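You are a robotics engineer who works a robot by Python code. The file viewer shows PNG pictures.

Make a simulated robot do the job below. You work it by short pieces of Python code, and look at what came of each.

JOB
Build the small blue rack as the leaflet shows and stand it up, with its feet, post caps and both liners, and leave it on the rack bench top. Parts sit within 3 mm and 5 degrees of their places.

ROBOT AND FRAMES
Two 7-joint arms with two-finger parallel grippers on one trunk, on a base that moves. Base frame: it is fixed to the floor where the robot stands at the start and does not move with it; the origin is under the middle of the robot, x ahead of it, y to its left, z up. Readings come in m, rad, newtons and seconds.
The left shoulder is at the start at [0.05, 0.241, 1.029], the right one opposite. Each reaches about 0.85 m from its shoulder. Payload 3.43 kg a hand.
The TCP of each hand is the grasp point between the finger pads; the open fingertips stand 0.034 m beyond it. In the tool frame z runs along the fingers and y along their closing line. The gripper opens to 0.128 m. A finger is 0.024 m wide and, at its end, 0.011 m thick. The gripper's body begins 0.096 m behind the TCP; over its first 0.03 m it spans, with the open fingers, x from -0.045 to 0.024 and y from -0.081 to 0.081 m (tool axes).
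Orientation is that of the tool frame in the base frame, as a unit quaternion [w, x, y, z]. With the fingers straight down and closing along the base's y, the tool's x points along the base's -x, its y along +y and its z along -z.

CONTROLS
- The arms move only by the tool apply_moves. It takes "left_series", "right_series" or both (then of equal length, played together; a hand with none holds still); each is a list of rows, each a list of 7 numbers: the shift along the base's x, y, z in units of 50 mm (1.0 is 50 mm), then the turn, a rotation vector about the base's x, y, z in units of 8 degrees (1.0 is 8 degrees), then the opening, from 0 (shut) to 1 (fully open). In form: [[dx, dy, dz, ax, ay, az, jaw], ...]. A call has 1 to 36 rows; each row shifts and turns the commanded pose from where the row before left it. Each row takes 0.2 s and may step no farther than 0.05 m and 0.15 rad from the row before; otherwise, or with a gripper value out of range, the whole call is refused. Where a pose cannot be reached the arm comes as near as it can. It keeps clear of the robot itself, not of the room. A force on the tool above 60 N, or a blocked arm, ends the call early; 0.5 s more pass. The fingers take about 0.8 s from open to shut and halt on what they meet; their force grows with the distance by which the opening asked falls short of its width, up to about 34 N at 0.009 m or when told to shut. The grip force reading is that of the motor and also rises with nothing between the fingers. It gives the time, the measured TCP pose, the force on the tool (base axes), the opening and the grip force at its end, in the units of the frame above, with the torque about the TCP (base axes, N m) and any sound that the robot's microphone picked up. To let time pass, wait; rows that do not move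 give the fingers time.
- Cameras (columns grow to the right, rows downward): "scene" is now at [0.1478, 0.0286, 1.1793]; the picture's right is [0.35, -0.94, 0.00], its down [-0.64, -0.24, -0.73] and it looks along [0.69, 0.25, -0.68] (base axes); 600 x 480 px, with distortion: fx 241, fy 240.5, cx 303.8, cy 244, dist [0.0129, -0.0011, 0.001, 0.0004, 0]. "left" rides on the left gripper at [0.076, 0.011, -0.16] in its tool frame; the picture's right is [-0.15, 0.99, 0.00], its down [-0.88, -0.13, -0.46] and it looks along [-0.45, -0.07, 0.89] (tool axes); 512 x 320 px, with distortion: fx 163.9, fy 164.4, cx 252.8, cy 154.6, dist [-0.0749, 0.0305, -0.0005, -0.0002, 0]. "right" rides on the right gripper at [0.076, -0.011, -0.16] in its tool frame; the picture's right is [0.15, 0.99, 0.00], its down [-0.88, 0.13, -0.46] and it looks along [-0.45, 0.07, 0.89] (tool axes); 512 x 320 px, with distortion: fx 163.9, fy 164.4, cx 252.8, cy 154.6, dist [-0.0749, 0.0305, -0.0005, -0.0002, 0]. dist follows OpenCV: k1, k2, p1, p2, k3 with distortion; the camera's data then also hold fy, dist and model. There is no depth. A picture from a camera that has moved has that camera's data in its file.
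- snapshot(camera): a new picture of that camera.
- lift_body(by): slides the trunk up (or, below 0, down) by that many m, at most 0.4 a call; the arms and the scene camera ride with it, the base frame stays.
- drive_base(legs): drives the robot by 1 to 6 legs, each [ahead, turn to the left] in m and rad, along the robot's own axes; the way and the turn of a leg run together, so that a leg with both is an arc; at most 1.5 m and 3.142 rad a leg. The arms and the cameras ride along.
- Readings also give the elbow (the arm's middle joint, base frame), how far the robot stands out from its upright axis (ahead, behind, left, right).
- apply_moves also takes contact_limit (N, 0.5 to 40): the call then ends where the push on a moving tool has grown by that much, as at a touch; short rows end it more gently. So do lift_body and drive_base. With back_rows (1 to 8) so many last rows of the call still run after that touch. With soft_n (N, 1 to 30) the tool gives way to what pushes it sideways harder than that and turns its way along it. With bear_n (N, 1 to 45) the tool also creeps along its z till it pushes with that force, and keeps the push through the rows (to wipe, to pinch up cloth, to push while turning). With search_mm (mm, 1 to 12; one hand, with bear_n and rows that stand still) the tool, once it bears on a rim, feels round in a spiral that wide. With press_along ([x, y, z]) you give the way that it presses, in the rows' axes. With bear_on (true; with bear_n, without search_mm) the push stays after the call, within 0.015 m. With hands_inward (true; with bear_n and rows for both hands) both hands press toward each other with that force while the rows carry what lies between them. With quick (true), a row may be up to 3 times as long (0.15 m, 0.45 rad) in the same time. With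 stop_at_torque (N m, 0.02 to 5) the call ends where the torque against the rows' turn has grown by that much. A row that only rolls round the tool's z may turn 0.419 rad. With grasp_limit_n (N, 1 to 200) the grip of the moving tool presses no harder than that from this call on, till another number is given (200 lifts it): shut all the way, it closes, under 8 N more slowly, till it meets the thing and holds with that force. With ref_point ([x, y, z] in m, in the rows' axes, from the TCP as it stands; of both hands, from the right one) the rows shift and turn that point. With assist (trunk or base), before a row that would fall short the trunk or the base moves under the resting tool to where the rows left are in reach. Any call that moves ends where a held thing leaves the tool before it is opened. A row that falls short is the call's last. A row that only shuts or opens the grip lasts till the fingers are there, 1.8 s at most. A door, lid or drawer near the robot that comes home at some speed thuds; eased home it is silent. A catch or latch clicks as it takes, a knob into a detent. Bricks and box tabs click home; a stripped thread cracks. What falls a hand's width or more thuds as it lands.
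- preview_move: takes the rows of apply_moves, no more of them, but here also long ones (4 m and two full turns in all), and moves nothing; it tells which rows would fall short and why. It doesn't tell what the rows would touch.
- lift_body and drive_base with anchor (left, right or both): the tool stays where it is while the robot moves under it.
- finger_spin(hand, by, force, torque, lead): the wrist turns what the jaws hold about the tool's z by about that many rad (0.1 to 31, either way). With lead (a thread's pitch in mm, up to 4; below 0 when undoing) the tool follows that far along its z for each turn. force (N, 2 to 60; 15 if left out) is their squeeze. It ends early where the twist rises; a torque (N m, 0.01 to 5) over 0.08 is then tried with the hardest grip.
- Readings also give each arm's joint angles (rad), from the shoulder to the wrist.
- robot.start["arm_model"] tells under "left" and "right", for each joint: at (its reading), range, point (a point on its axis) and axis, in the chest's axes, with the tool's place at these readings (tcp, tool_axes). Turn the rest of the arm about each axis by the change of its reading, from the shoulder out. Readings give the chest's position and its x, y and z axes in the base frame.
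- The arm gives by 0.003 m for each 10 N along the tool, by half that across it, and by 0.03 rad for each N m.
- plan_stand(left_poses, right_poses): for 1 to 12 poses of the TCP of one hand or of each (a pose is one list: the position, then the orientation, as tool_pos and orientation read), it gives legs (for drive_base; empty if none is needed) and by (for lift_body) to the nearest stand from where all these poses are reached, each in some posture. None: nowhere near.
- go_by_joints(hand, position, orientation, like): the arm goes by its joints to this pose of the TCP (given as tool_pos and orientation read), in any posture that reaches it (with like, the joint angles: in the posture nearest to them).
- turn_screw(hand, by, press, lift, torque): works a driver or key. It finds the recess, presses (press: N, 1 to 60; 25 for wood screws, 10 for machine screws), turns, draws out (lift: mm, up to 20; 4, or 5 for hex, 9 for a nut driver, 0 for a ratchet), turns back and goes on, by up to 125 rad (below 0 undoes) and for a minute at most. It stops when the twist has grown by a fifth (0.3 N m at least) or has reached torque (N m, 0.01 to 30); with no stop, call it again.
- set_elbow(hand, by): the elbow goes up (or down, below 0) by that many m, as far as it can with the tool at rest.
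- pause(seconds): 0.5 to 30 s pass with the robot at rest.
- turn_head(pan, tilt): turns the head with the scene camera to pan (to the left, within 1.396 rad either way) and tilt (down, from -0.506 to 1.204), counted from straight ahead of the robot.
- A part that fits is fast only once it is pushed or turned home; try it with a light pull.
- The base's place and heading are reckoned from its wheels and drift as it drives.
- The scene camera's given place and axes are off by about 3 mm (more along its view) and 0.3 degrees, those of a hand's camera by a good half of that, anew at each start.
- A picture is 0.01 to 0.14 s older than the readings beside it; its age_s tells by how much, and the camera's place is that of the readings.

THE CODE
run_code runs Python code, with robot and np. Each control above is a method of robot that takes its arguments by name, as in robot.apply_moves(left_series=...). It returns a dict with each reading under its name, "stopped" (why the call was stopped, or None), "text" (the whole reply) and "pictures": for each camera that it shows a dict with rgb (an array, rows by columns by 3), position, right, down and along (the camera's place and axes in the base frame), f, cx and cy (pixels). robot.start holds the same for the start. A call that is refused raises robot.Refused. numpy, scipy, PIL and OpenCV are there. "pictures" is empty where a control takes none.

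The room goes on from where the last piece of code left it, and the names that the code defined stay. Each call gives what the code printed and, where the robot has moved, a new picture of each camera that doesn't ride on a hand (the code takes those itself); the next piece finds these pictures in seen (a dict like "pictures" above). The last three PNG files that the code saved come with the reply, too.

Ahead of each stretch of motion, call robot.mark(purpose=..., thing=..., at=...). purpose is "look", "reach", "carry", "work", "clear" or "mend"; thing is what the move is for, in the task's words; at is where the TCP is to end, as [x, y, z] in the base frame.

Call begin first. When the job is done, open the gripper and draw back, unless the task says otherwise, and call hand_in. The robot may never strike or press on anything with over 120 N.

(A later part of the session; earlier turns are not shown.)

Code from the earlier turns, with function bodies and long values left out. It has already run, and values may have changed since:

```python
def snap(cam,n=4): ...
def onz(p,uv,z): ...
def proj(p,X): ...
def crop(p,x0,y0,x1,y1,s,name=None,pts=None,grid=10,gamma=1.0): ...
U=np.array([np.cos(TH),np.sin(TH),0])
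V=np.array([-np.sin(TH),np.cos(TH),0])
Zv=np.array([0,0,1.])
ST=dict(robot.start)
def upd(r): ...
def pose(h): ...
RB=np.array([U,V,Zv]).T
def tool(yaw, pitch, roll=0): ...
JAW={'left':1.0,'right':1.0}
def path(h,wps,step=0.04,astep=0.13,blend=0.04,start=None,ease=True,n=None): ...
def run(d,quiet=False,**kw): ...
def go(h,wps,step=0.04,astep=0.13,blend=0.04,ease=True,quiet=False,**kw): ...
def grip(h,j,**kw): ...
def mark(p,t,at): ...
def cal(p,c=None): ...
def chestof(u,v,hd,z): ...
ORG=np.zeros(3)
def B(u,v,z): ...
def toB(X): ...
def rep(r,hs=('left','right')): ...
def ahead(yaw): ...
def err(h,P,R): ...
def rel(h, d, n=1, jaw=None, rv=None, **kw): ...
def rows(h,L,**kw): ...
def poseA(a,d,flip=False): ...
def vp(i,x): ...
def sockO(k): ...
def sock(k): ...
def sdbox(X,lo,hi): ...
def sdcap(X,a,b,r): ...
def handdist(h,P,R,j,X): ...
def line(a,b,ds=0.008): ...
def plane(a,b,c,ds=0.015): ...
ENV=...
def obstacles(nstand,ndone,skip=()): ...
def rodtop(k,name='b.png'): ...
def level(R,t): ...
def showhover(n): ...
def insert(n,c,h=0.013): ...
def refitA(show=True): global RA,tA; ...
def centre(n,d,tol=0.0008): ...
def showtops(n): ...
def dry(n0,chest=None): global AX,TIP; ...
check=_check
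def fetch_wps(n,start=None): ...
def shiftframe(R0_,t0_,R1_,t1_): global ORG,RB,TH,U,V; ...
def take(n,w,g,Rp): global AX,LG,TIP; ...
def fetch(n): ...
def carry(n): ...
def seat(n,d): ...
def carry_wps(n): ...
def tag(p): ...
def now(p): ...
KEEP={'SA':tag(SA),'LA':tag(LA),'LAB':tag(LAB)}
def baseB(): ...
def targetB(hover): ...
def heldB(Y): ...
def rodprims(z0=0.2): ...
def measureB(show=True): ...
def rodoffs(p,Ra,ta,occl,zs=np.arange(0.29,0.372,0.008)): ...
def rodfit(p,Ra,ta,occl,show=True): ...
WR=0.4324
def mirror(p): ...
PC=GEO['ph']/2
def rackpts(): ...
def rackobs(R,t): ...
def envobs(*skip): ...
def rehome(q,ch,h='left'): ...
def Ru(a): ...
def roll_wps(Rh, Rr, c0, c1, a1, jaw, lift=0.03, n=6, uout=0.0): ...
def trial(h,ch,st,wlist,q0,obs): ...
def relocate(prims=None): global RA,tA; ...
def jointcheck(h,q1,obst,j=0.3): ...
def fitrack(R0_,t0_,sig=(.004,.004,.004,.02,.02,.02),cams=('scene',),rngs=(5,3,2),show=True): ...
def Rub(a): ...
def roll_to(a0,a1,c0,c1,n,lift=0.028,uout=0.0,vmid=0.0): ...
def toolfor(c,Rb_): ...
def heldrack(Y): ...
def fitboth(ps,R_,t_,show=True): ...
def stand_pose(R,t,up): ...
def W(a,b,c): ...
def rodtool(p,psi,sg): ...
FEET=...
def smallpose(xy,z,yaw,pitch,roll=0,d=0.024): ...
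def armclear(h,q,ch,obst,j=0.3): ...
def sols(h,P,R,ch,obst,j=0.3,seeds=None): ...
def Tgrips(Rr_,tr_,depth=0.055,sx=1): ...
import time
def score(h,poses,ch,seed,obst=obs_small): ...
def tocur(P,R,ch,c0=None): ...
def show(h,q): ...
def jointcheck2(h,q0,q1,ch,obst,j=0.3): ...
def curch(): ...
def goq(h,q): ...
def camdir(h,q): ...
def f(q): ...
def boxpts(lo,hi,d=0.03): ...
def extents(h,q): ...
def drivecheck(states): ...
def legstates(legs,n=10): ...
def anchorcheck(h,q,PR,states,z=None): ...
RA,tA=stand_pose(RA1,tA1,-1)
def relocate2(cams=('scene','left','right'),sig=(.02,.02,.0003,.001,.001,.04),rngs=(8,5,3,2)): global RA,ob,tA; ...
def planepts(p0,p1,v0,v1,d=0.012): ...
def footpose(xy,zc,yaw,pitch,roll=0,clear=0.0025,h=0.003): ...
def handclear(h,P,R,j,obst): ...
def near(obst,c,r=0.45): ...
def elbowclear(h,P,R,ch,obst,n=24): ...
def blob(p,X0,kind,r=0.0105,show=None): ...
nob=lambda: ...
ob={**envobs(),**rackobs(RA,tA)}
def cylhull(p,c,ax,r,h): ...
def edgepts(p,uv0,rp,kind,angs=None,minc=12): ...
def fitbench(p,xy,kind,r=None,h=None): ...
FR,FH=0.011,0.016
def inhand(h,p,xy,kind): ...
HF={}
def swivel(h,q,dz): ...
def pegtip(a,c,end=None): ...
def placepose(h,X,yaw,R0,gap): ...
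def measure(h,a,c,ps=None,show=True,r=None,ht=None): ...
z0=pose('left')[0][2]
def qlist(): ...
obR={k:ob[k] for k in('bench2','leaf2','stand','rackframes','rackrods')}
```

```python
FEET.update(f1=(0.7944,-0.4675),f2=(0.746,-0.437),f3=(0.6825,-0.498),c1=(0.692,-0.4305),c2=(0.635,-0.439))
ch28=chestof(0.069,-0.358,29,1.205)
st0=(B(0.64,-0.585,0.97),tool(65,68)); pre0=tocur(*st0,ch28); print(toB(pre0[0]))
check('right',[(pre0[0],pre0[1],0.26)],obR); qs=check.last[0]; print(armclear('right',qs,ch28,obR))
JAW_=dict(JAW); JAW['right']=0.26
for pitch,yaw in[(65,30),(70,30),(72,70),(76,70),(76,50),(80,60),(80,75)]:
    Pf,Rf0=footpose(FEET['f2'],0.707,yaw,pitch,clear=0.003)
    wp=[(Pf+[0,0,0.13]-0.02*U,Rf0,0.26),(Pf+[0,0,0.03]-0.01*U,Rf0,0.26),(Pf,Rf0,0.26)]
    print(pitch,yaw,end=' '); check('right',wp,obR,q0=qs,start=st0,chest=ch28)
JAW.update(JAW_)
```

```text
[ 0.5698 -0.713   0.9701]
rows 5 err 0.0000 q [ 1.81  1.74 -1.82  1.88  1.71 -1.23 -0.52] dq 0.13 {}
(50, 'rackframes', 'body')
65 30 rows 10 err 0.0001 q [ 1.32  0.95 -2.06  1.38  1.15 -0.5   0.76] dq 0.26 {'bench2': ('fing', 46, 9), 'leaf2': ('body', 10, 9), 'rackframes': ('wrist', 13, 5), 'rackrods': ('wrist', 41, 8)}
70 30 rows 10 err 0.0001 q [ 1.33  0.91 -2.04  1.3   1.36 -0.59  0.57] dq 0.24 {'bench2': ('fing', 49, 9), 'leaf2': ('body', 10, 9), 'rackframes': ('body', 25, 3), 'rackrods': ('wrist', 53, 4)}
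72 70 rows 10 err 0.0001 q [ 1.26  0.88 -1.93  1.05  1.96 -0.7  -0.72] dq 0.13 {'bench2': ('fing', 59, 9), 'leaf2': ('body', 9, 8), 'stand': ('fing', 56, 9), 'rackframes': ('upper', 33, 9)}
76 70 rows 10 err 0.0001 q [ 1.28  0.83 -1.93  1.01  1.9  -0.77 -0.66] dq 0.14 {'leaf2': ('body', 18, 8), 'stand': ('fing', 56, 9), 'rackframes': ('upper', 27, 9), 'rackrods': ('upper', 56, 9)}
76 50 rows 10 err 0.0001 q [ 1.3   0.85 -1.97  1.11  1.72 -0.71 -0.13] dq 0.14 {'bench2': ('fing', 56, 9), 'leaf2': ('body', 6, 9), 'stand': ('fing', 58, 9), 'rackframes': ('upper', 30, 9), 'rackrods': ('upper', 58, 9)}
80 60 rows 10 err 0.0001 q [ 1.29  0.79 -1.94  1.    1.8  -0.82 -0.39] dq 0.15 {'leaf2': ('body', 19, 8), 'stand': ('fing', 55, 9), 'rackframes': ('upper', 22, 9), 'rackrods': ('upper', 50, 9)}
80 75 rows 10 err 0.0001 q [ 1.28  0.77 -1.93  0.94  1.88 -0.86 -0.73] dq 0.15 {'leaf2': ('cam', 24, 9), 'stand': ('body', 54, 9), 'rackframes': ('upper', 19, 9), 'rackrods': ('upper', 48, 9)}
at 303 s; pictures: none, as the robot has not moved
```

```python
posts={'LF':toB(pegtip(-1,WR-PC)),'RR':toB(pegtip(1,PC)),'RF':toB(pegtip(-1,PC))}; print(posts)
obP={'rackframes':ob['rackframes']}
sd=[np.array([2.5,0.3,-1.7,1.5,1.8,-1.6,0.5]),np.array([2.7,0.8,-1.7,2.0,2.3,-1.6,0.8])]
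t0=time.time()
for hd in(15,29):
    ch_=chestof(0.069,-0.358,hd,1.21)
    for nm,X in posts.items():
        for pitch in(65,78,90):
            o=[]
            for yaw in(0,40,80,120):
                P_,R__=footpose(X[:2],X[2]+0.02,yaw,pitch)
                for s_ in sols('right',P_,R__,ch_,obP,seeds=sd): o.append((s_[1],yaw,s_[2][0],s_[0]))
            o.sort(reverse=True); print(hd,nm,pitch,o[:1])
print(time.time()-t0)
```

```text
{'LF': array([ 0.3864, -0.0687,  1.2211]), 'RR': array([ 0.5438, -0.4898,  1.2211]), 'RF': array([ 0.3794, -0.4871,  1.2211])}
15 LF 65 [(0.28, 80, 18, [2.35, -0.12, -1.59, 1.21, 2.23, -1.31, 0.25])]
15 LF 78 [(0.02, 80, 18, [2.35, -0.38, -1.62, 0.75, 2.31, -1.64, 0.08])]
15 LF 90 []
15 RR 65 [(0.41, 40, 18, [2.56, 1.03, -1.83, 1.86, 2.05, -1.59, 0.43])]
15 RR 78 [(0.26, 0, 18, [2.6, 0.76, -1.99, 1.66, 2.12, -1.75, 1.07])]
15 RR 90 [(0.14, 0, 18, [2.54, 0.72, -1.99, 1.53, 2.26, -1.86, 1.02])]
15 RF 65 [(0.33, 80, 18, [2.61, 1.22, -1.59, 2.13, 2.46, -1.68, 0.03])]
15 RF 78 [(0.23, 40, 18, [2.73, 0.97, -1.71, 2.09, 2.42, -1.77, 0.78])]
15 RF 90 [(0.15, 0, 18, [2.81, 0.84, -1.9, 2.0, 2.56, -1.82, 1.41])]
29 LF 65 [(0.55, 80, 18, [2.38, 0.15, -1.66, 1.45, 2.18, -1.3, 0.44])]
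29 LF 78 [(0.34, 80, 18, [2.35, -0.06, -1.68, 1.1, 2.27, -1.59, 0.31])]
29 LF 90 [(0.17, 40, 18, [2.36, -0.23, -1.77, 0.84, 2.4, -1.82, 0.9])]
29 RR 65 [(0.13, 80, 18, [2.6, 1.36, -1.75, 1.81, 2.17, -1.87, -0.21])]
29 RR 78 [(0.05, 40, 18, [2.66, 1.16, -1.86, 1.83, 2.08, -1.96, 0.54])]
29 RR 90 [(0.0, 120, 18, [2.77, 1.03, -2.14, 1.67, 2.19, -2.01, -0.98])]
29 RF 65 [(0.12, 80, 18, [2.8, 1.42, -1.55, 2.21, 2.54, -1.89, 0.29])]
29 RF 78 [(0.05, 80, 18, [2.74, 1.23, -1.59, 2.15, 2.55, -1.96, 0.34])]
29 RF 90 [(0.0, 120, 17, [2.97, 1.1, -1.94, 2.1, 2.58, -2.01, -0.47])]
10.040354490280151
at 303 s; pictures: none, as the robot has not moved
```

```python
def fpose(xy,yaw,pitch,clear=0.003):
    h=np.interp(pitch,[60,70,80,90],[0.003,0.005,0.007,0.008]); R=tool(yaw,pitch,0)
    return B(xy[0],xy[1],0.7+clear)-h*(RB@ahead(yaw))-R@np.array([0.012,0,0.034]),R
ENV['bench2']=np.vstack([ENV['bench2'],[[u,-0.531,z] for u in np.arange(0.55,0.91,0.004) for z in(0.756,0.735)]]); ob={**envobs(),**rackobs(RA,tA)}
obR={k:ob[k] for k in('bench2','leaf2','stand','rackframes','rackrods')}
on=near(obR,np.array([*FEET['f3'],0.85]),0.4)
for pitch in(74,80,85,90):
    print(pitch,[(y,)+handclear('right',*fpose(FEET['f3'],y,pitch),0.26,on)[:3] for y in(60,70,80,90,100,110)])
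```

```text
74 [(60, -3, 'bench2', 'fing'), (70, 0, 'bench2', 'fing'), (80, 3, 'leaf2', 'body'), (90, -2, 'leaf2', 'body'), (100, -5, 'leaf2', 'body'), (110, 0, 'bench2', 'fing')]
80 [(60, -1, 'bench2', 'fing'), (70, 4, 'bench2', 'fing'), (80, 2, 'leaf2', 'body'), (90, -2, 'leaf2', 'body'), (100, 6, 'leaf2', 'body'), (110, 4, 'bench2', 'fing')]
85 [(60, 3, 'bench2', 'fing'), (70, 5, 'leaf2', 'body'), (80, 2, 'leaf2', 'body'), (90, 6, 'leaf2', 'body'), (100, 14, 'bench2', 'fing'), (110, 8, 'bench2', 'fing')]
90 [(60, 5, 'leaf2', 'body'), (70, 5, 'leaf2', 'body'), (80, 4, 'leaf2', 'body'), (90, 17, 'leaf2', 'body'), (100, 18, 'bench2', 'fing'), (110, 12, 'bench2', 'fing')]
at 303 s; pictures: none, as the robot has not moved
```

```python
Pf,Rf0=fpose(FEET['f3'],97,89); print(toB(Pf))
wIn=[(B(0.63,-0.58,0.92),tool(85,78),0.26),(Pf+[0,0,0.10]+0.006*V,Rf0,0.26),(Pf+[0,0,0.025]+0.002*V,Rf0,0.26)]
check('right',wIn+[(Pf,Rf0,0.26)],obR); qg=check.last[0]; print([armclear('right',x[0],curch(),obR,0.26)[::2] for x in check.o[::2]])
HF['right']=(Rf0.T@(B(*FEET['f3'],0.7)-Pf),Rf0.T@Zv)
J0=JAW['right']; JAW['right']=0.17
for yaw in(30,60):
  Ph,Rh=placepose('right',pegtip(1,PC),yaw,Rf0,0.006)
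  wa=[(Pf+[0,0,0.11]+0.004*V,Rf0,0.17),(B(0.66,-0.55,1.0),tool(95,84),0.17)]
  wb=[(B(0.60,-0.575,1.2),tool(80,82),0.17),(Ph+B(0.02,-0.04,0.035)-ORG,Rh,0.17),(Ph,Rh,0.17)]
  check('right',wa+wb,obR,q0=qg,start=(Pf,Rf0)); print(np.round(qlist()[::4],2).tolist())
  check('right',wa,obR,q0=qg,start=(Pf,Rf0)); q1,st1=check.last
  for dz in(0.05,0.1):
    q=swivel('right',q1,dz); print(dz,armclear('right',q,curch(),obR),end=' '); check('right',wb,obR,q0=q,start=st1)
JAW['right']=J0
```

```text
[ 0.6821 -0.4945  0.7372]
rows 13 err 0.0001 q [ 1.34  0.54 -2.02  0.97  1.75 -0.99 -1.01] dq 0.14 {'bench2': ('fing', 19, 12), 'leaf2': ('body', 24, 12), 'rackframes': ('body', 22, 7), 'rackrods': ('body', 40, 8)}
[(70, 'fing'), (65, 'fing'), (53, 'body'), (27, 'body'), (35, 'body'), (25, 'fing'), (19, 'fing')]
rows 23 err 0.0000 q [ 2.44  0.73 -1.88  1.49  2.18 -1.9   0.51] dq 0.14 {'bench2': ('fing', 20, 0), 'leaf2': ('body', 25, 0), 'rackframes': ('fing', 7, 22), 'rackrods': ('body', 45, 3)}
[[1.38, 0.56, -2.02, 1.02, 1.75, -1.01, -0.99], [1.67, 0.76, -2.0, 1.33, 1.77, -1.22, -0.9], [1.96, 0.98, -1.93, 1.49, 1.87, -1.48, -0.87], [2.24, 1.03, -1.84, 1.52, 1.98, -1.78, -0.63], [2.38, 0.9, -1.84, 1.45, 2.05, -1.91, -0.12], [2.46, 0.74, -1.88, 1.37, 2.15, -1.98, 0.38]]
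rows 9 err 0.0000 q [ 1.88  0.95 -1.94  1.45  1.85 -1.42 -0.94] dq 0.08 {'bench2': ('fing', 20, 0), 'leaf2': ('body', 25, 0), 'rackframes': ('body', 30, 6), 'rackrods': ('body', 45, 3)}
0.05 (35, 'rackframes', 'body') rows 16 err 0.0000 q [ 2.74  0.59 -2.37  1.49  2.44 -1.69  0.31] dq 0.13 {'rackframes': ('fing', 7, 15), 'rackrods': ('body', 55, 2)}
0.1 (35, 'rackframes', 'body') rows 16 err 0.0000 q [ 2.83  0.49 -2.55  1.49  2.56 -1.62  0.21] dq 0.13 {'rackframes': ('fing', 7, 15), 'rackrods': ('body', 55, 2)}
rows 19 err 0.0000 q [ 2.4   0.74 -1.82  1.49  2.16 -1.93  0.01] dq 0.14 {'bench2': ('fing', 20, 0), 'leaf2': ('body', 25, 0), 'rackframes': ('fing', 7, 18), 'rackrods': ('body', 45, 3)}
[[1.38, 0.56, -2.02, 1.02, 1.75, -1.01, -0.99], [1.67, 0.76, -2.0, 1.32, 1.77, -1.22, -0.9], [1.95, 0.98, -1.93, 1.49, 1.87, -1.48, -0.88], [2.24, 1.03, -1.84, 1.52, 1.98, -1.78, -0.63], [2.42, 0.76, -1.82, 1.38, 2.12, -2.0, -0.12]]
rows 9 err 0.0000 q [ 1.88  0.95 -1.94  1.45  1.85 -1.42 -0.94] dq 0.08 {'bench2': ('fing', 20, 0), 'leaf2': ('body', 25, 0), 'rackframes': ('body', 30, 6), 'rackrods': ('body', 45, 3)}
0.05 (35, 'rackframes', 'body') rows 12 err 0.0000 q [ 2.69  0.62 -2.28  1.49  2.39 -1.73 -0.17] dq 0.13 {'rackframes': ('fing', 7, 11), 'rackrods': ('body', 55, 2)}
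0.1 (35, 'rackframes', 'body') rows 12 err 0.0000 q [ 2.8   0.52 -2.5   1.49  2.53 -1.64 -0.28] dq 0.12 {'rackframes': ('fing', 7, 11), 'rackrods': ('body', 55, 2)}
at 303 s; pictures: none, as the robot has not moved
```

```python
P,R=pose('left'); mark('clear','black foot',B(0.49,0.13,1.28))
r=rows('left',[(0,0,0,0.24),(0,0,0,0.28)])
wL=[(P+[0,0,0.035],R,0.28),(B(0.49,0.13,1.28),tool(-5,52),0.28)]
cL=check('left',wL,nob()); cR=check('right',wIn,obR,step=0.03)
if cL[1]<0.002 and cR[0]>15 and cR[1]<0.002:
    mark('reach','black foot',Pf); pl=path('right',wIn,step=0.03); r=run({'right':pl,'left':path('left',wL)})
    Rr=cal(snap('right',4)); x,n,e=fitbench(Rr,FEET['f3'],'f',FR,FH); print(np.round(x,4),n,e)
    crop(Rr,130,20,390,200,4.5,'r.png',pts=proj(Rr,B(x[0],x[1],0.708)),gamma=0.7,grid=20)
```

```text
left B [ 0.5415 -0.0701  1.2485] F [ 0.9 -0.4 -1.4] T [-0.02 -0.02 -0.06] w 0.0356 g 0.1 elb [0.22 0.12 1.33] q [ 2.04  0.66 -1.4   1.64  1.62 -1.6   0.74]
t 304.9 chest z 1.2051 ['stops so far: 1']
rows 8 err 0.0000 q [ 2.02  1.1  -1.3   1.53  1.68 -1.58  0.13] dq 0.11 {'rackrods': ('fing', 50, 0), 'rackframes': ('fing', 7, 0)}
rows 14 err 0.0000 q [ 1.4   0.57 -2.02  1.04  1.74 -1.02 -0.97] dq 0.12 {'bench2': ('fing', 21, 13), 'leaf2': ('body', 28, 13), 'rackframes': ('body', 22, 7), 'rackrods': ('body', 41, 9)}
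right B [ 0.6814 -0.4928  0.7592] F [-0.5 -0.3 -0.3] T [-0.03 -0.01  0.03] w 0.0335 g 0.0 elb [ 0.47 -0.65  1.15] q [ 1.4   0.58 -2.01  1.04  1.73 -1.03 -0.97]
left B [0.4898 0.1315 1.281 ] F [ 0.8 -0.4 -0.9] T [-0.02  0.01  0.01] w 0.0356 g 0.1 elb [0.11 0.18 1.28] q [ 2.04  1.1  -1.32  1.51  1.69 -1.58  0.13]
t 308.1 chest z 1.2028 ['stops so far: 1']
[ 0.6828 -0.4974  0.011   0.016 ] 48 0.08082080222104082
at 308 s; pictures: scene, r.png
```

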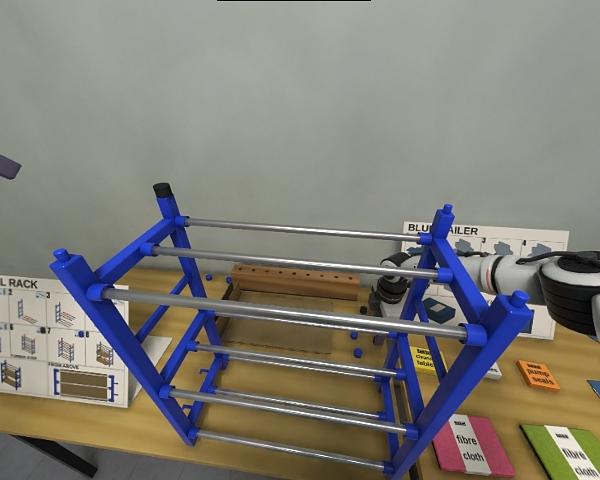

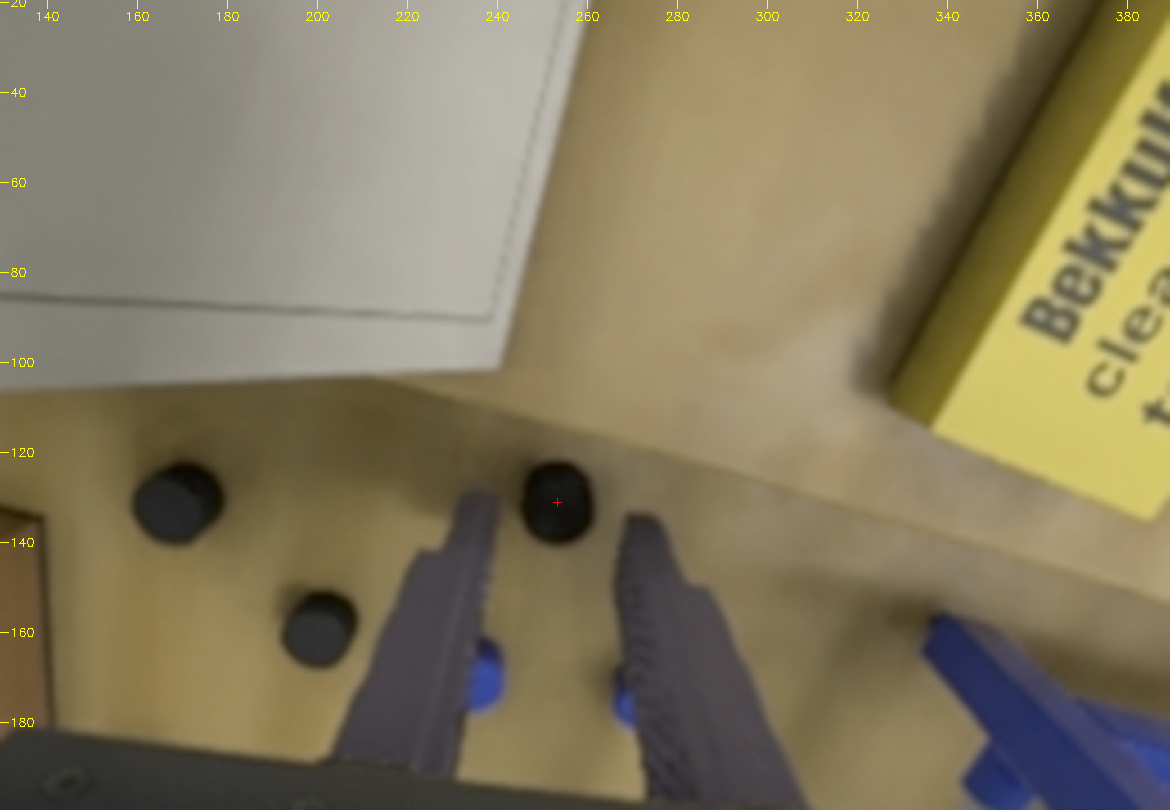

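```python
KEEP['corner']=tag(Rr); FEET['f3']=tuple(x[:2])
for k in('f1','f2'):
    x2,n,e=fitbench(Rr,FEET[k],'f',FR,FH); print(k,np.round(x2[:2],4),n,round(e,2)); FEET[k]=tuple(x2[:2])
print('leaflet corner',toB(onz(Rr,[[240.5,101.5]],0.757)),'edge',toB(onz(Rr,[[260,115],[380,152]],0.755)),'stand',toB(onz(Rr,[[139.5,134.5]],0.70)))
Pf,Rf0=fpose(FEET['f3'],97,89,clear=0.0035)
mark('reach','black foot',Pf); r=go('right',[(Pf,Rf0,0.24)],step=0.012); print(err('right',Pf,Rf0))
r=grip('right',0,grasp_limit_n=200)
Rr=cal(snap('right',4)); HF['right']=inhand('right',Rr,FEET['f3'],'f'); crop(Rr,210,100,290,170,12,'r.png',gamma=0.55)
```

```text
f1 [ 0.7944 -0.4669] 48 0.06
f2 [ 0.7466 -0.4345] 48 0.12
leaflet corner [[ 0.7076 -0.5399  0.757 ]] edge [[ 0.6856 -0.5319  0.755 ]
 [ 0.5392 -0.5292  0.755 ]] stand [[ 0.8414 -0.4464  0.7   ]]
right B [ 0.682  -0.4944  0.739 ] F [-0.   0.3  0.4] T [0. 0. 0.] w 0.0316 g 0.0 elb [ 0.47 -0.65  1.13] q [ 1.34  0.56 -2.    0.99  1.73 -0.99 -1.  ]
t 309.4 chest z 1.2027 ['stops so far: 1']
(array([-0.3, -0.5,  1.3]), array([ 6.5, -5.6,  0.8]))
right B [ 0.6821 -0.4944  0.739 ] F [ 0.2 -0.6  0.6] T [ 0.    0.   -0.04] w 0.0222 g 34.0 elb [ 0.47 -0.65  1.13] q [ 1.34  0.56 -2.    0.99  1.73 -0.99 -1.  ]
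t 310.2 chest z 1.2027 ['stops so far: 1']
in hand [ 4.6  1.3 39.6] 48 0.19
at 310 s; pictures: scene, r.png
```

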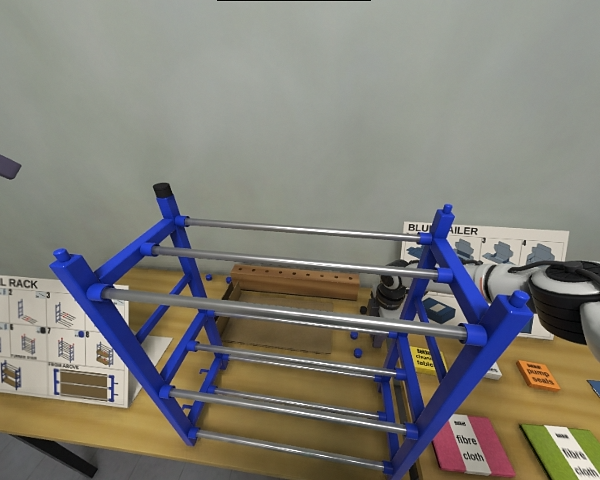

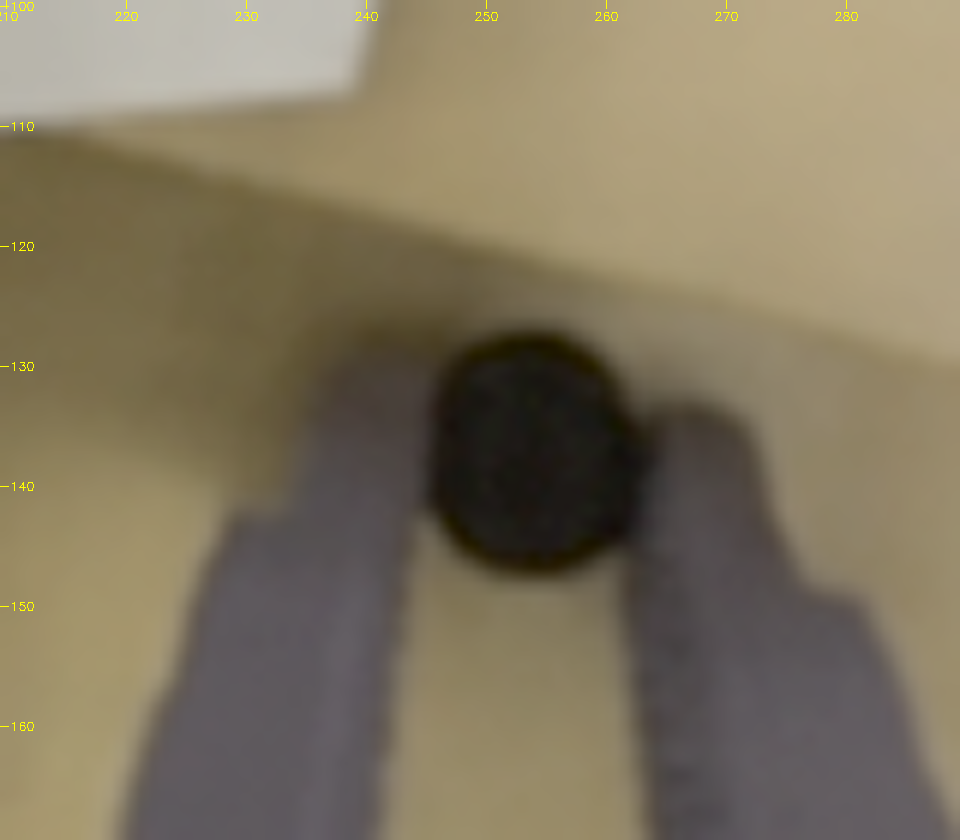

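```python
ENV['leaf2']=planepts((0.708,0.756),(0.862,1.025),-0.538,-0.96)
def refit(cams=('scene',)):
    global RA,tA,ob,obR
    up=1 if RA[2,1]>0 else -1
    R1,t1,ps=fitrack(RA,tA,sig=(.003,.003,.001,.003,.003,.01),cams=cams,rngs=(3,2)); RA,tA=stand_pose(R1,t1,up)
    ob={**envobs(),**rackobs(RA,tA)}; obR={k:ob[k] for k in('bench2','leaf2','stand','rackframes','rackrods')}; print(np.round(W(0,0,0),4),np.round(W(0,0,WR),4)); return ps
refit()
P,R=pose('right'); Ph,Rh=placepose('right',pegtip(1,PC),45,R,0.006)
wa=[(P+[0,0,0.11]+0.004*V,R,0),(B(0.66,-0.55,1.0),tool(95,84),0)]
wb=[(B(0.60,-0.575,1.2),tool(80,82),0),(Ph+B(0.02,-0.04,0.035)-ORG,Rh,0),(Ph,Rh,0)]
c,e=check('right',wa,obR)
if c>10 and e<0.002:
    mark('carry','black foot',Ph); go('right',wa)
    r=upd(robot.set_elbow(hand='right',by=0.04)); rep(r,('right',))
    c,e=check('right',wb,obR)
    if c>5 and e<0.002:
        go('right',wb); print(err('right',Ph,Rh)); d,tilt=measure('right',1,PC)
```

```text
fit n [771] rms 0.79 [ 0.2  0.1 -1.1 -0.1  1.3 -2.5] sd [0.1 0.1 0.1 0.4 0.4 0.5]
[ 0.4611 -0.4953  0.9355] [ 0.4695 -0.063   0.9355]
rows 9 err 0.0000 q [ 1.87  0.95 -1.92  1.45  1.84 -1.43 -0.93] dq 0.08 {'bench2': ('fing', 21, 0), 'leaf2': ('body', 27, 0), 'rackframes': ('body', 30, 6), 'rackrods': ('body', 45, 3)}
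right B [ 0.6561 -0.5502  1.0024] F [ 0.5  0.3 -0.9] T [ 0.    0.   -0.02] w 0.0222 g 34.4 elb [ 0.43 -0.76  1.26] q [ 1.86  0.96 -1.91  1.48  1.83 -1.43 -0.92]
t 312.5 chest z 1.2075 ['stops so far: 1']
right B [ 0.6561 -0.5497  1.0027] F [-0.2  1.1  0.2] T [ 0.02 -0.02 -0.01] w 0.0222 g 33.9 elb [ 0.42 -0.75  1.3 ] q [ 2.07  0.89 -2.25  1.47  2.   -1.29 -0.97]
t 313.4 chest z 1.2083 ['stops so far: 1']
rows 14 err 0.0000 q [ 2.64  0.67 -2.19  1.5   2.32 -1.77  0.14] dq 0.13 {'rackframes': ('fing', 6, 13), 'rackrods': ('body', 54, 2)}
right B [ 0.5533 -0.4884  1.2634] F [-0.2 -0.  -0.4] T [ 0.    0.01 -0.02] w 0.0222 g 33.9 elb [ 0.37 -0.72  1.41] q [ 2.57  0.69 -2.1   1.48  2.27 -1.8   0.16]
t 316.7 chest z 1.2081 ['stops so far: 1']
(array([ 6.4, -0.4, -3.4]), array([-0.5,  4.6, -0.5]))
fit n [136] rms 0.64 [ 0.3  3.  -0.9 -3.8 18.7  5.2] sd [0.4 0.3 0.7 2.1 4.5 2.2]
mouth-peg (mm) [ 5.  -2.8  5.4] tilt (mrad) [-12.   -3.4] peg shift [ 0.3  3.  -0.9]
at 317 s; pictures: scene, m.png
```

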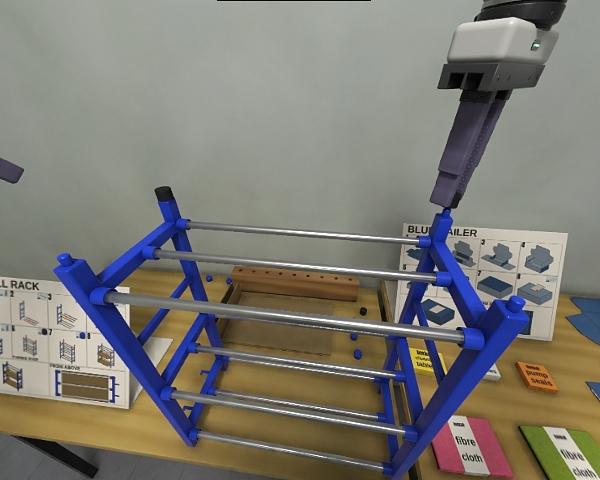

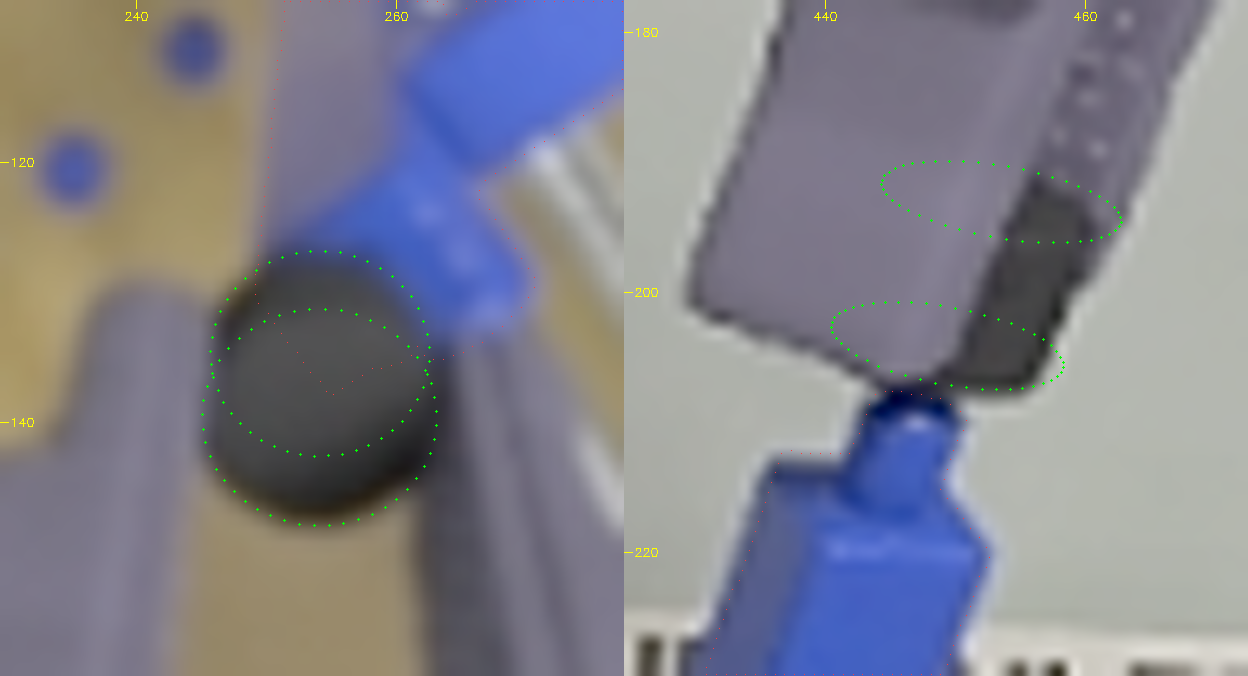

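```python
r=rel('right',(-0.0047,0.0022,0),n=2)
d,tilt=measure('right',1,PC)
```

```text
right B [ 0.5477 -0.4837  1.2636] F [-0.1 -0.3 -0.3] T [-0.02 -0.02 -0.01] w 0.0222 g 34.3 elb [ 0.37 -0.71  1.41] q [ 2.57  0.69 -2.09  1.49  2.28 -1.8   0.18]
t 317.4 chest z 1.2081 ['stops so far: 1']
fit n [132] rms 0.60 [ 0.5  3.8 -2.3 -6.2  8.6  5.2] sd [0.4 0.3 0.8 2.1 4.7 2.2]
mouth-peg (mm) [1.3 0.  4.8] tilt (mrad) [-2.7 -7.8] peg shift [ 0.5  3.8 -2.3]
at 317 s; pictures: scene, m.png
```

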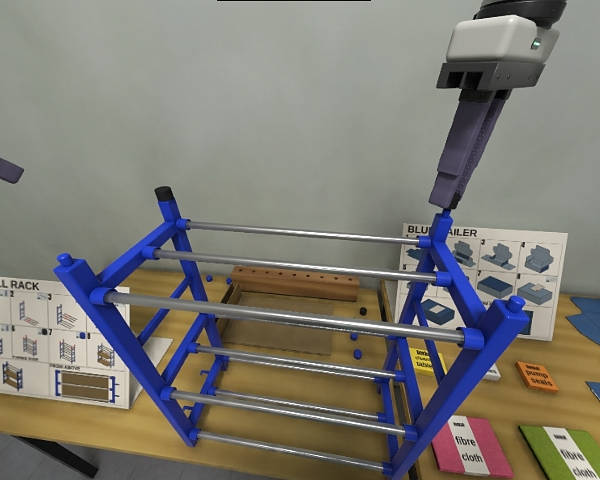

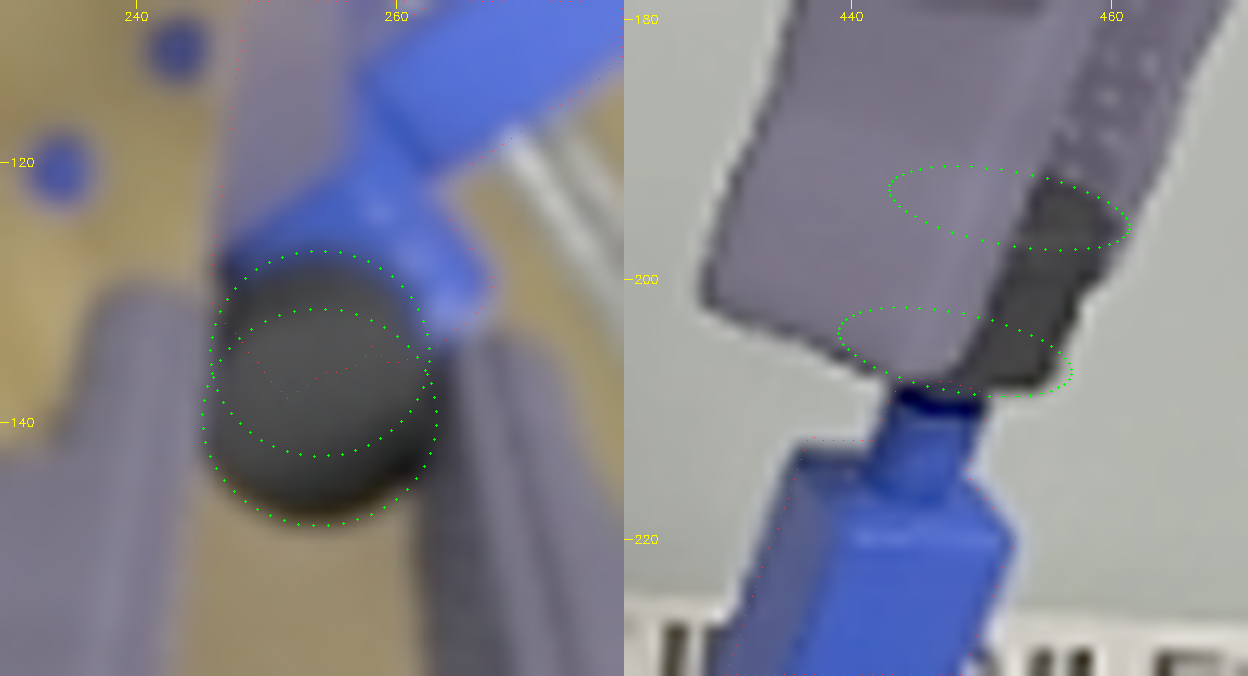

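```python
mark('work','black foot',pose('right')[0]-[0,0,0.015]); z0=pose('right')[0][2]
r=rel('right',(-0.0013,-0.0007,-0.002),n=1)
r=rows('right',[(0,0,0)]*2,bear_n=12,press_along=[0,0,-1],search_mm=3); print(pose('right')[0][2]-z0)
d,tilt=measure('right',1,PC,show=False)
```

```text
right B [ 0.5464 -0.4837  1.2626] F [-0.   0.3 -0.9] T [-0.01  0.02  0.  ] w 0.0222 g 33.8 elb [ 0.37 -0.72  1.41] q [ 2.57  0.69 -2.09  1.51  2.28 -1.79  0.18]
t 317.9 chest z 1.2081 ['stops so far: 1']
STOPPED stopped in row 2 (right hand): it sank and bears again, or is held from two sides; the commanded pose is now the measured one
right B [ 0.5473 -0.4851  1.2497] F [0.  0.  0.2] T [ 0.03 -0.01  0.  ] w 0.0222 g 34.0 elb [ 0.37 -0.72  1.41] q [ 2.55  0.71 -2.08  1.54  2.25 -1.77  0.2 ]
t 321.7 chest z 1.2079 ['the right tool went since the first touch: [0.0017, 0.0002, -0.0092]', 'heard: snap', 'stops so far: 1']
-0.013900000000000023
mouth-peg (mm) [-1.  -1.4 -9.6] tilt (mrad) [-10.6  -0.9] peg shift [ 1.7  3.2 -0.3]
at 322 s; pictures: scene, m.png
```

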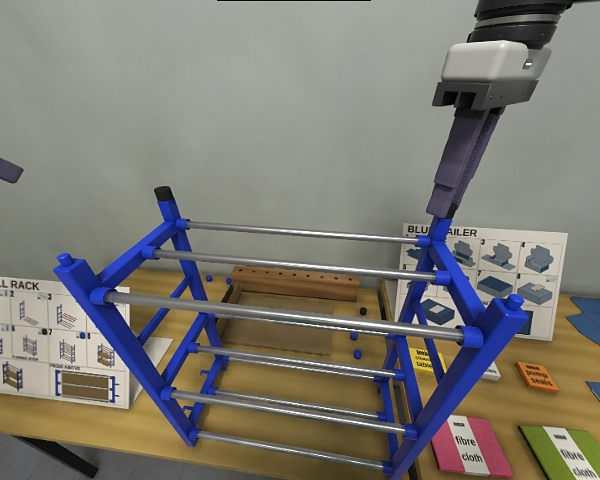

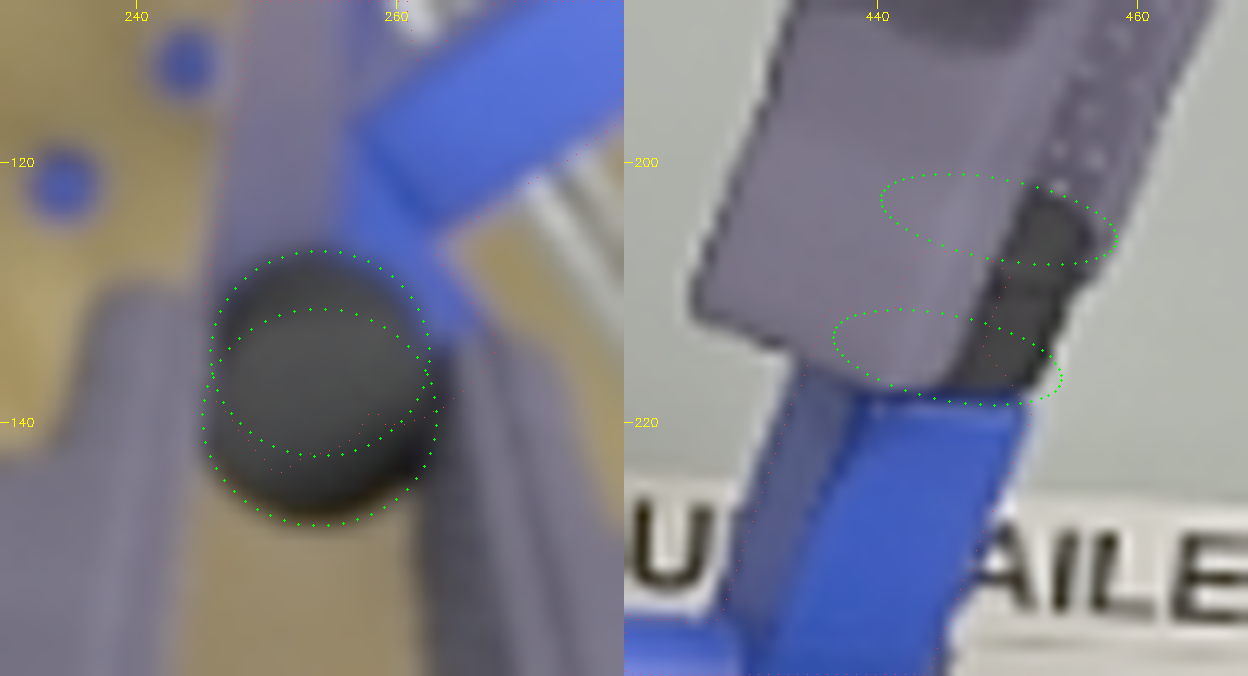

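```python
P,R=pose('right'); mark('clear','black foot',B(0.60,-0.58,1.27))
r=rows('right',[(0,0,0,0.24),(0,0,0,0.26)])
P,R=pose('right'); w0=[(P+[0,0,0.035],R,0.26),(B(0.60,-0.58,1.26),tool(60,76),0.26)]
c,e=check('right',w0,obR)
if e<0.002: go('right',w0)
refit()
u0,v0,h0=baseB(); ch29=chestof(u0,v0,29,ST['chest position'][2])
qs=anchorcheck('right',np.array(ST['right_joint angles']),pose('right'),legstates([[0,np.radians(29-h0)]]))
for pitch,yaw in[(76,70),(78,78),(80,75)]:
    Pf,Rf0=fpose(FEET['f2'],yaw,pitch)
    wIn=[(B(0.66,-0.55,1.0),tool(70,pitch),0.26),(Pf+[0,0,0.13]-0.025*U,Rf0,0.26),(Pf+[0,0,0.025]-0.004*U,Rf0,0.26)]
    for dz in(0,-0.06):
        print(pitch,yaw,dz,end=' '); check('right',wIn+[(Pf,Rf0,0.26)],obR,q0=swivel('right',qs,dz),chest=ch29)
```

```text
right B [ 0.5474 -0.4852  1.2498] F [-0.2 -0.7 -0.6] T [0.02 0.02 0.01] w 0.0309 g 0.0 elb [ 0.37 -0.72  1.41] q [ 2.55  0.71 -2.08  1.54  2.25 -1.78  0.2 ]
t 322.4 chest z 1.2081 ['stops so far: 1']
rows 6 err 0.0000 q [ 2.55  0.99 -2.05  1.44  2.12 -1.77 -0.33] dq 0.14 {'rackframes': ('fing', 7, 0), 'rackrods': ('fing', 51, 0)}
right B [ 0.601  -0.5822  1.2592] F [ 0.5  0.8 -0.4] T [0.01 0.01 0.03] w 0.0332 g 0.1 elb [ 0.35 -0.79  1.35] q [ 2.54  1.   -2.04  1.44  2.11 -1.78 -0.32]
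t 324.5 chest z 1.2079 ['stops so far: 1']
fit n [765] rms 0.78 [ 0.8  0.3 -1.2 -0.1  0.9  3.8] sd [0.1 0.1 0.1 0.4 0.4 0.5]
[ 0.4628 -0.4951  0.9355] [ 0.4695 -0.0627  0.9355]
right (63, 'rackframes', 'fing', np.float64(0.0)) [ 2.9   1.32 -2.19  1.61  1.98 -2.01 -0.19]
76 70 0 rows 17 err 0.0001 q [ 1.43  0.76 -2.3   1.    2.23 -0.65 -0.77] dq 0.16 {'leaf2': ('body', 21, 14), 'stand': ('fing', 56, 16), 'rackframes': ('upper', 17, 16), 'rackrods': ('body', 48, 5)}
76 70 -0.06 rows 17 err 0.0001 q [ 1.43  0.76 -2.3   1.    2.23 -0.65 -0.77] dq 0.16 {'leaf2': ('body', 21, 14), 'stand': ('fing', 56, 16), 'rackframes': ('upper', 17, 16), 'rackrods': ('body', 48, 5)}
78 78 0 rows 17 err 0.0001 q [ 1.41  0.72 -2.28  0.93  2.25 -0.73 -0.93] dq 0.15 {'leaf2': ('cam', 11, 16), 'stand': ('body', 55, 16), 'rackframes': ('upper', 13, 16), 'rackrods': ('upper', 43, 16)}
78 78 -0.06 rows 17 err 0.0001 q [ 1.41  0.72 -2.28  0.93  2.25 -0.73 -0.93] dq 0.15 {'leaf2': ('cam', 11, 16), 'stand': ('body', 55, 16), 'rackframes': ('upper', 13, 16), 'rackrods': ('upper', 43, 16)}
80 75 0 rows 17 err 0.0001 q [ 1.42  0.71 -2.28  0.93  2.2  -0.74 -0.82] dq 0.15 {'leaf2': ('cam', 17, 16), 'stand': ('body', 54, 16), 'rackframes': ('upper', 10, 16), 'rackrods': ('upper', 41, 16)}
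80 75 -0.06 rows 17 err 0.0001 q [ 1.42  0.71 -2.28  0.93  2.2  -0.74 -0.82] dq 0.15 {'leaf2': ('cam', 17, 16), 'stand': ('body', 54, 16), 'rackframes': ('upper', 10, 16), 'rackrods': ('upper', 41, 16)}
at 325 s; pictures: scene
```

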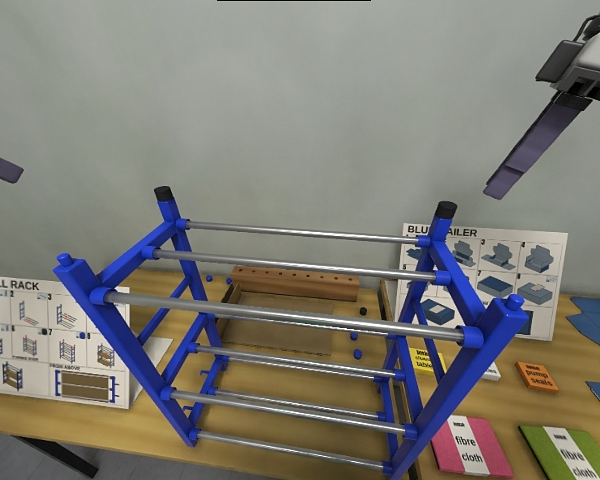

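```python
wd=[(B(0.66,-0.56,0.99),tool(70,76),0.26)]
c,e=check('right',wd,obR); q1,st1=check.last
Pf,Rf0=fpose(FEET['f2'],71,76)
wIn=[(Pf+[0,0,0.13]-0.025*U,Rf0,0.26),(Pf+[0,0,0.025]-0.004*U,Rf0,0.26)]
for hd in(24,29):
  for dz in(0,-0.05,-0.09):
    q=anchorcheck('right',swivel('right',q1,dz),st1,legstates([[0,np.radians(hd-h0)]]))
    print(hd,dz,end=' '); check('right',wIn+[(Pf,Rf0,0.26)],obR,q0=q,start=st1,chest=chestof(u0,v0,hd,1.208))
```

```text
rows 9 err 0.0000 q [ 2.04  1.05 -2.19  1.56  1.94 -1.16 -0.58] dq 0.08 {'rackframes': ('body', 26, 4), 'rackrods': ('body', 54, 5)}
right (41, 'rackframes', 'body', np.float64(0.0)) [ 2.17  1.34 -2.24  1.7   1.81 -1.26 -0.51]
24 0 rows 10 err 0.0001 q [ 1.34  0.63 -2.11  0.85  2.12 -0.76 -0.8 ] dq 0.13 {'leaf2': ('cam', 21, 9), 'stand': ('fing', 56, 9), 'rackframes': ('upper', 29, 9), 'rackrods': ('upper', 58, 9)}
right (41, 'rackframes', 'body', np.float64(0.0)) [ 1.71  1.38 -1.7   1.71  1.71 -1.36 -0.49]
24 -0.05 rows 10 err 0.0001 q [ 1.2   0.68 -1.75  0.85  1.81 -0.88 -0.73] dq 0.13 {'leaf2': ('cam', 21, 9), 'stand': ('fing', 56, 9), 'rackframes': ('fore', 35, 9)}
right (41, 'rackframes', 'body', np.float64(0.0)) [ 1.33  1.37 -1.26  1.71  1.65 -1.44 -0.48]
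24 -0.09 rows 10 err 0.0001 q [ 1.04  0.68 -1.38  0.85  1.53 -1.   -0.72] dq 0.13 {'leaf2': ('cam', 21, 9), 'stand': ('fing', 56, 9), 'rackframes': ('fore', 34, 9)}
right (41, 'rackframes', 'body', np.float64(0.0)) [ 2.25  1.53 -2.23  1.77  1.71 -1.36 -0.49]
29 0 rows 10 err 0.0001 q [ 1.38  0.78 -2.18  0.99  2.12 -0.69 -0.75] dq 0.12 {'leaf2': ('cam', 21, 9), 'stand': ('fing', 56, 9), 'rackframes': ('upper', 21, 9), 'rackrods': ('upper', 51, 9)}
right (40, 'rackframes', 'body', np.float64(0.0002)) [ 1.73  1.54 -1.7   1.77  1.7  -1.38 -0.49]
29 -0.05 rows 10 err 0.0001 q [ 1.21  0.84 -1.81  0.99  1.82 -0.82 -0.68] dq 0.12 {'leaf2': ('cam', 21, 9), 'stand': ('fing', 56, 9), 'rackframes': ('upper', 30, 9), 'rackrods': ('upper', 58, 9)}
right (40, 'rackframes', 'body', np.float64(0.0001)) [ 1.31  1.54 -1.27  1.77  1.69 -1.4  -0.49]
29 -0.09 rows 10 err 0.0001 q [ 1.01  0.84 -1.41  0.99  1.56 -0.95 -0.65] dq 0.12 {'leaf2': ('cam', 21, 9), 'stand': ('fing', 56, 9), 'rackframes': ('upper', 35, 9)}
at 325 s; pictures: none, as the robot has not moved
```

```python
mark('reach','black foot',Pf); go('right',wd)
r=upd(robot.drive_base(legs=[[0,float(np.radians(29-h0))]],anchor='right')); rep(r); print(baseB())
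ps=relocate2(cams=('scene','right'),sig=(.01,.01,.0003,.001,.001,.02),rngs=(6,4,2)); obR={k:ob[k] for k in obR}
x,n,e=fitbench(ps[1],FEET['f2'],'f',FR,FH); print(np.round(x,4),n,e)
Pf,Rf0=fpose(FEET['f2'],71,76); wIn=[(Pf+[0,0,0.13]-0.025*U,Rf0,0.26),(Pf+[0,0,0.025]-0.004*U,Rf0,0.26)]
c,e=check('right',wIn+[(Pf,Rf0,0.26)],obR,step=0.03)
if c>14 and e<0.002:
    go('right',wIn,step=0.03)
    Rr=cal(snap('right',4)); x,n,e=fitbench(Rr,FEET['f2'],'f',FR,FH); print(np.round(x,4),n,e)
    crop(Rr,130,20,390,200,4.5,'r.png',pts=proj(Rr,B(x[0],x[1],0.708)),gamma=0.7,grid=20)
```

```text
right B [ 0.6607 -0.56    0.989 ] F [-0.2 -0.2  0.3] T [-0.01 -0.01 -0.01] w 0.0332 g 0.1 elb [ 0.4  -0.79  1.26] q [ 1.99  1.06 -2.12  1.57  1.9  -1.18 -0.56]
t 326.8 chest z 1.2075 ['stops so far: 1']
left B [0.3574 0.2207 1.2807] F [-0.4 -0.5 -0.6] T [0.02 0.01 0.02] w 0.0356 g 0.1 elb [-0.02  0.18  1.28] q [ 2.01  1.1  -1.3   1.52  1.68 -1.58  0.13]
right B [ 0.6604 -0.5569  0.9905] F [ 0.9  0.  -0.4] T [ 0.04 -0.02  0.  ] w 0.0332 g 0.0 elb [ 0.4  -0.8   1.21] q [ 2.17  1.55 -2.14  1.78  1.7  -1.38 -0.5 ]
t 329.7 chest z 1.2052 ['stops so far: 1']
(np.float64(0.0733), np.float64(-0.3578), np.float64(29.53))
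fit n [678, 285] rms 0.96 [ 0.6 -1.   0.1 -2.  -1.5 -7.5] sd [0.1 0.1 0.1 0.4 0.5 0.5]
drift [-1. -1.  0.] deg -0.43
base (np.float64(0.0733), np.float64(-0.3597), np.float64(29.96))
[ 0.7479 -0.4339  0.0108  0.016 ] 48 0.17810155605657485
rows 13 err 0.0000 q [ 1.37  0.82 -2.14  1.03  2.07 -0.7  -0.72] dq 0.09 {'leaf2': ('cam', 21, 12), 'stand': ('fing', 56, 12), 'rackframes': ('upper', 22, 12), 'rackrods': ('upper', 51, 12)}
right B [ 0.7399 -0.4374  0.7651] F [-0.  -0.5  0.7] T [ 0.01 -0.01 -0.03] w 0.0332 g 0.0 elb [ 0.52 -0.63  1.17] q [ 1.45  0.88 -2.13  1.14  1.98 -0.74 -0.64]
t 332.5 chest z 1.2015 ['stops so far: 1']
[ 0.7462 -0.4339  0.011   0.016 ] 48 0.11086792789495803
at 332 s; pictures: scene, r.png
```

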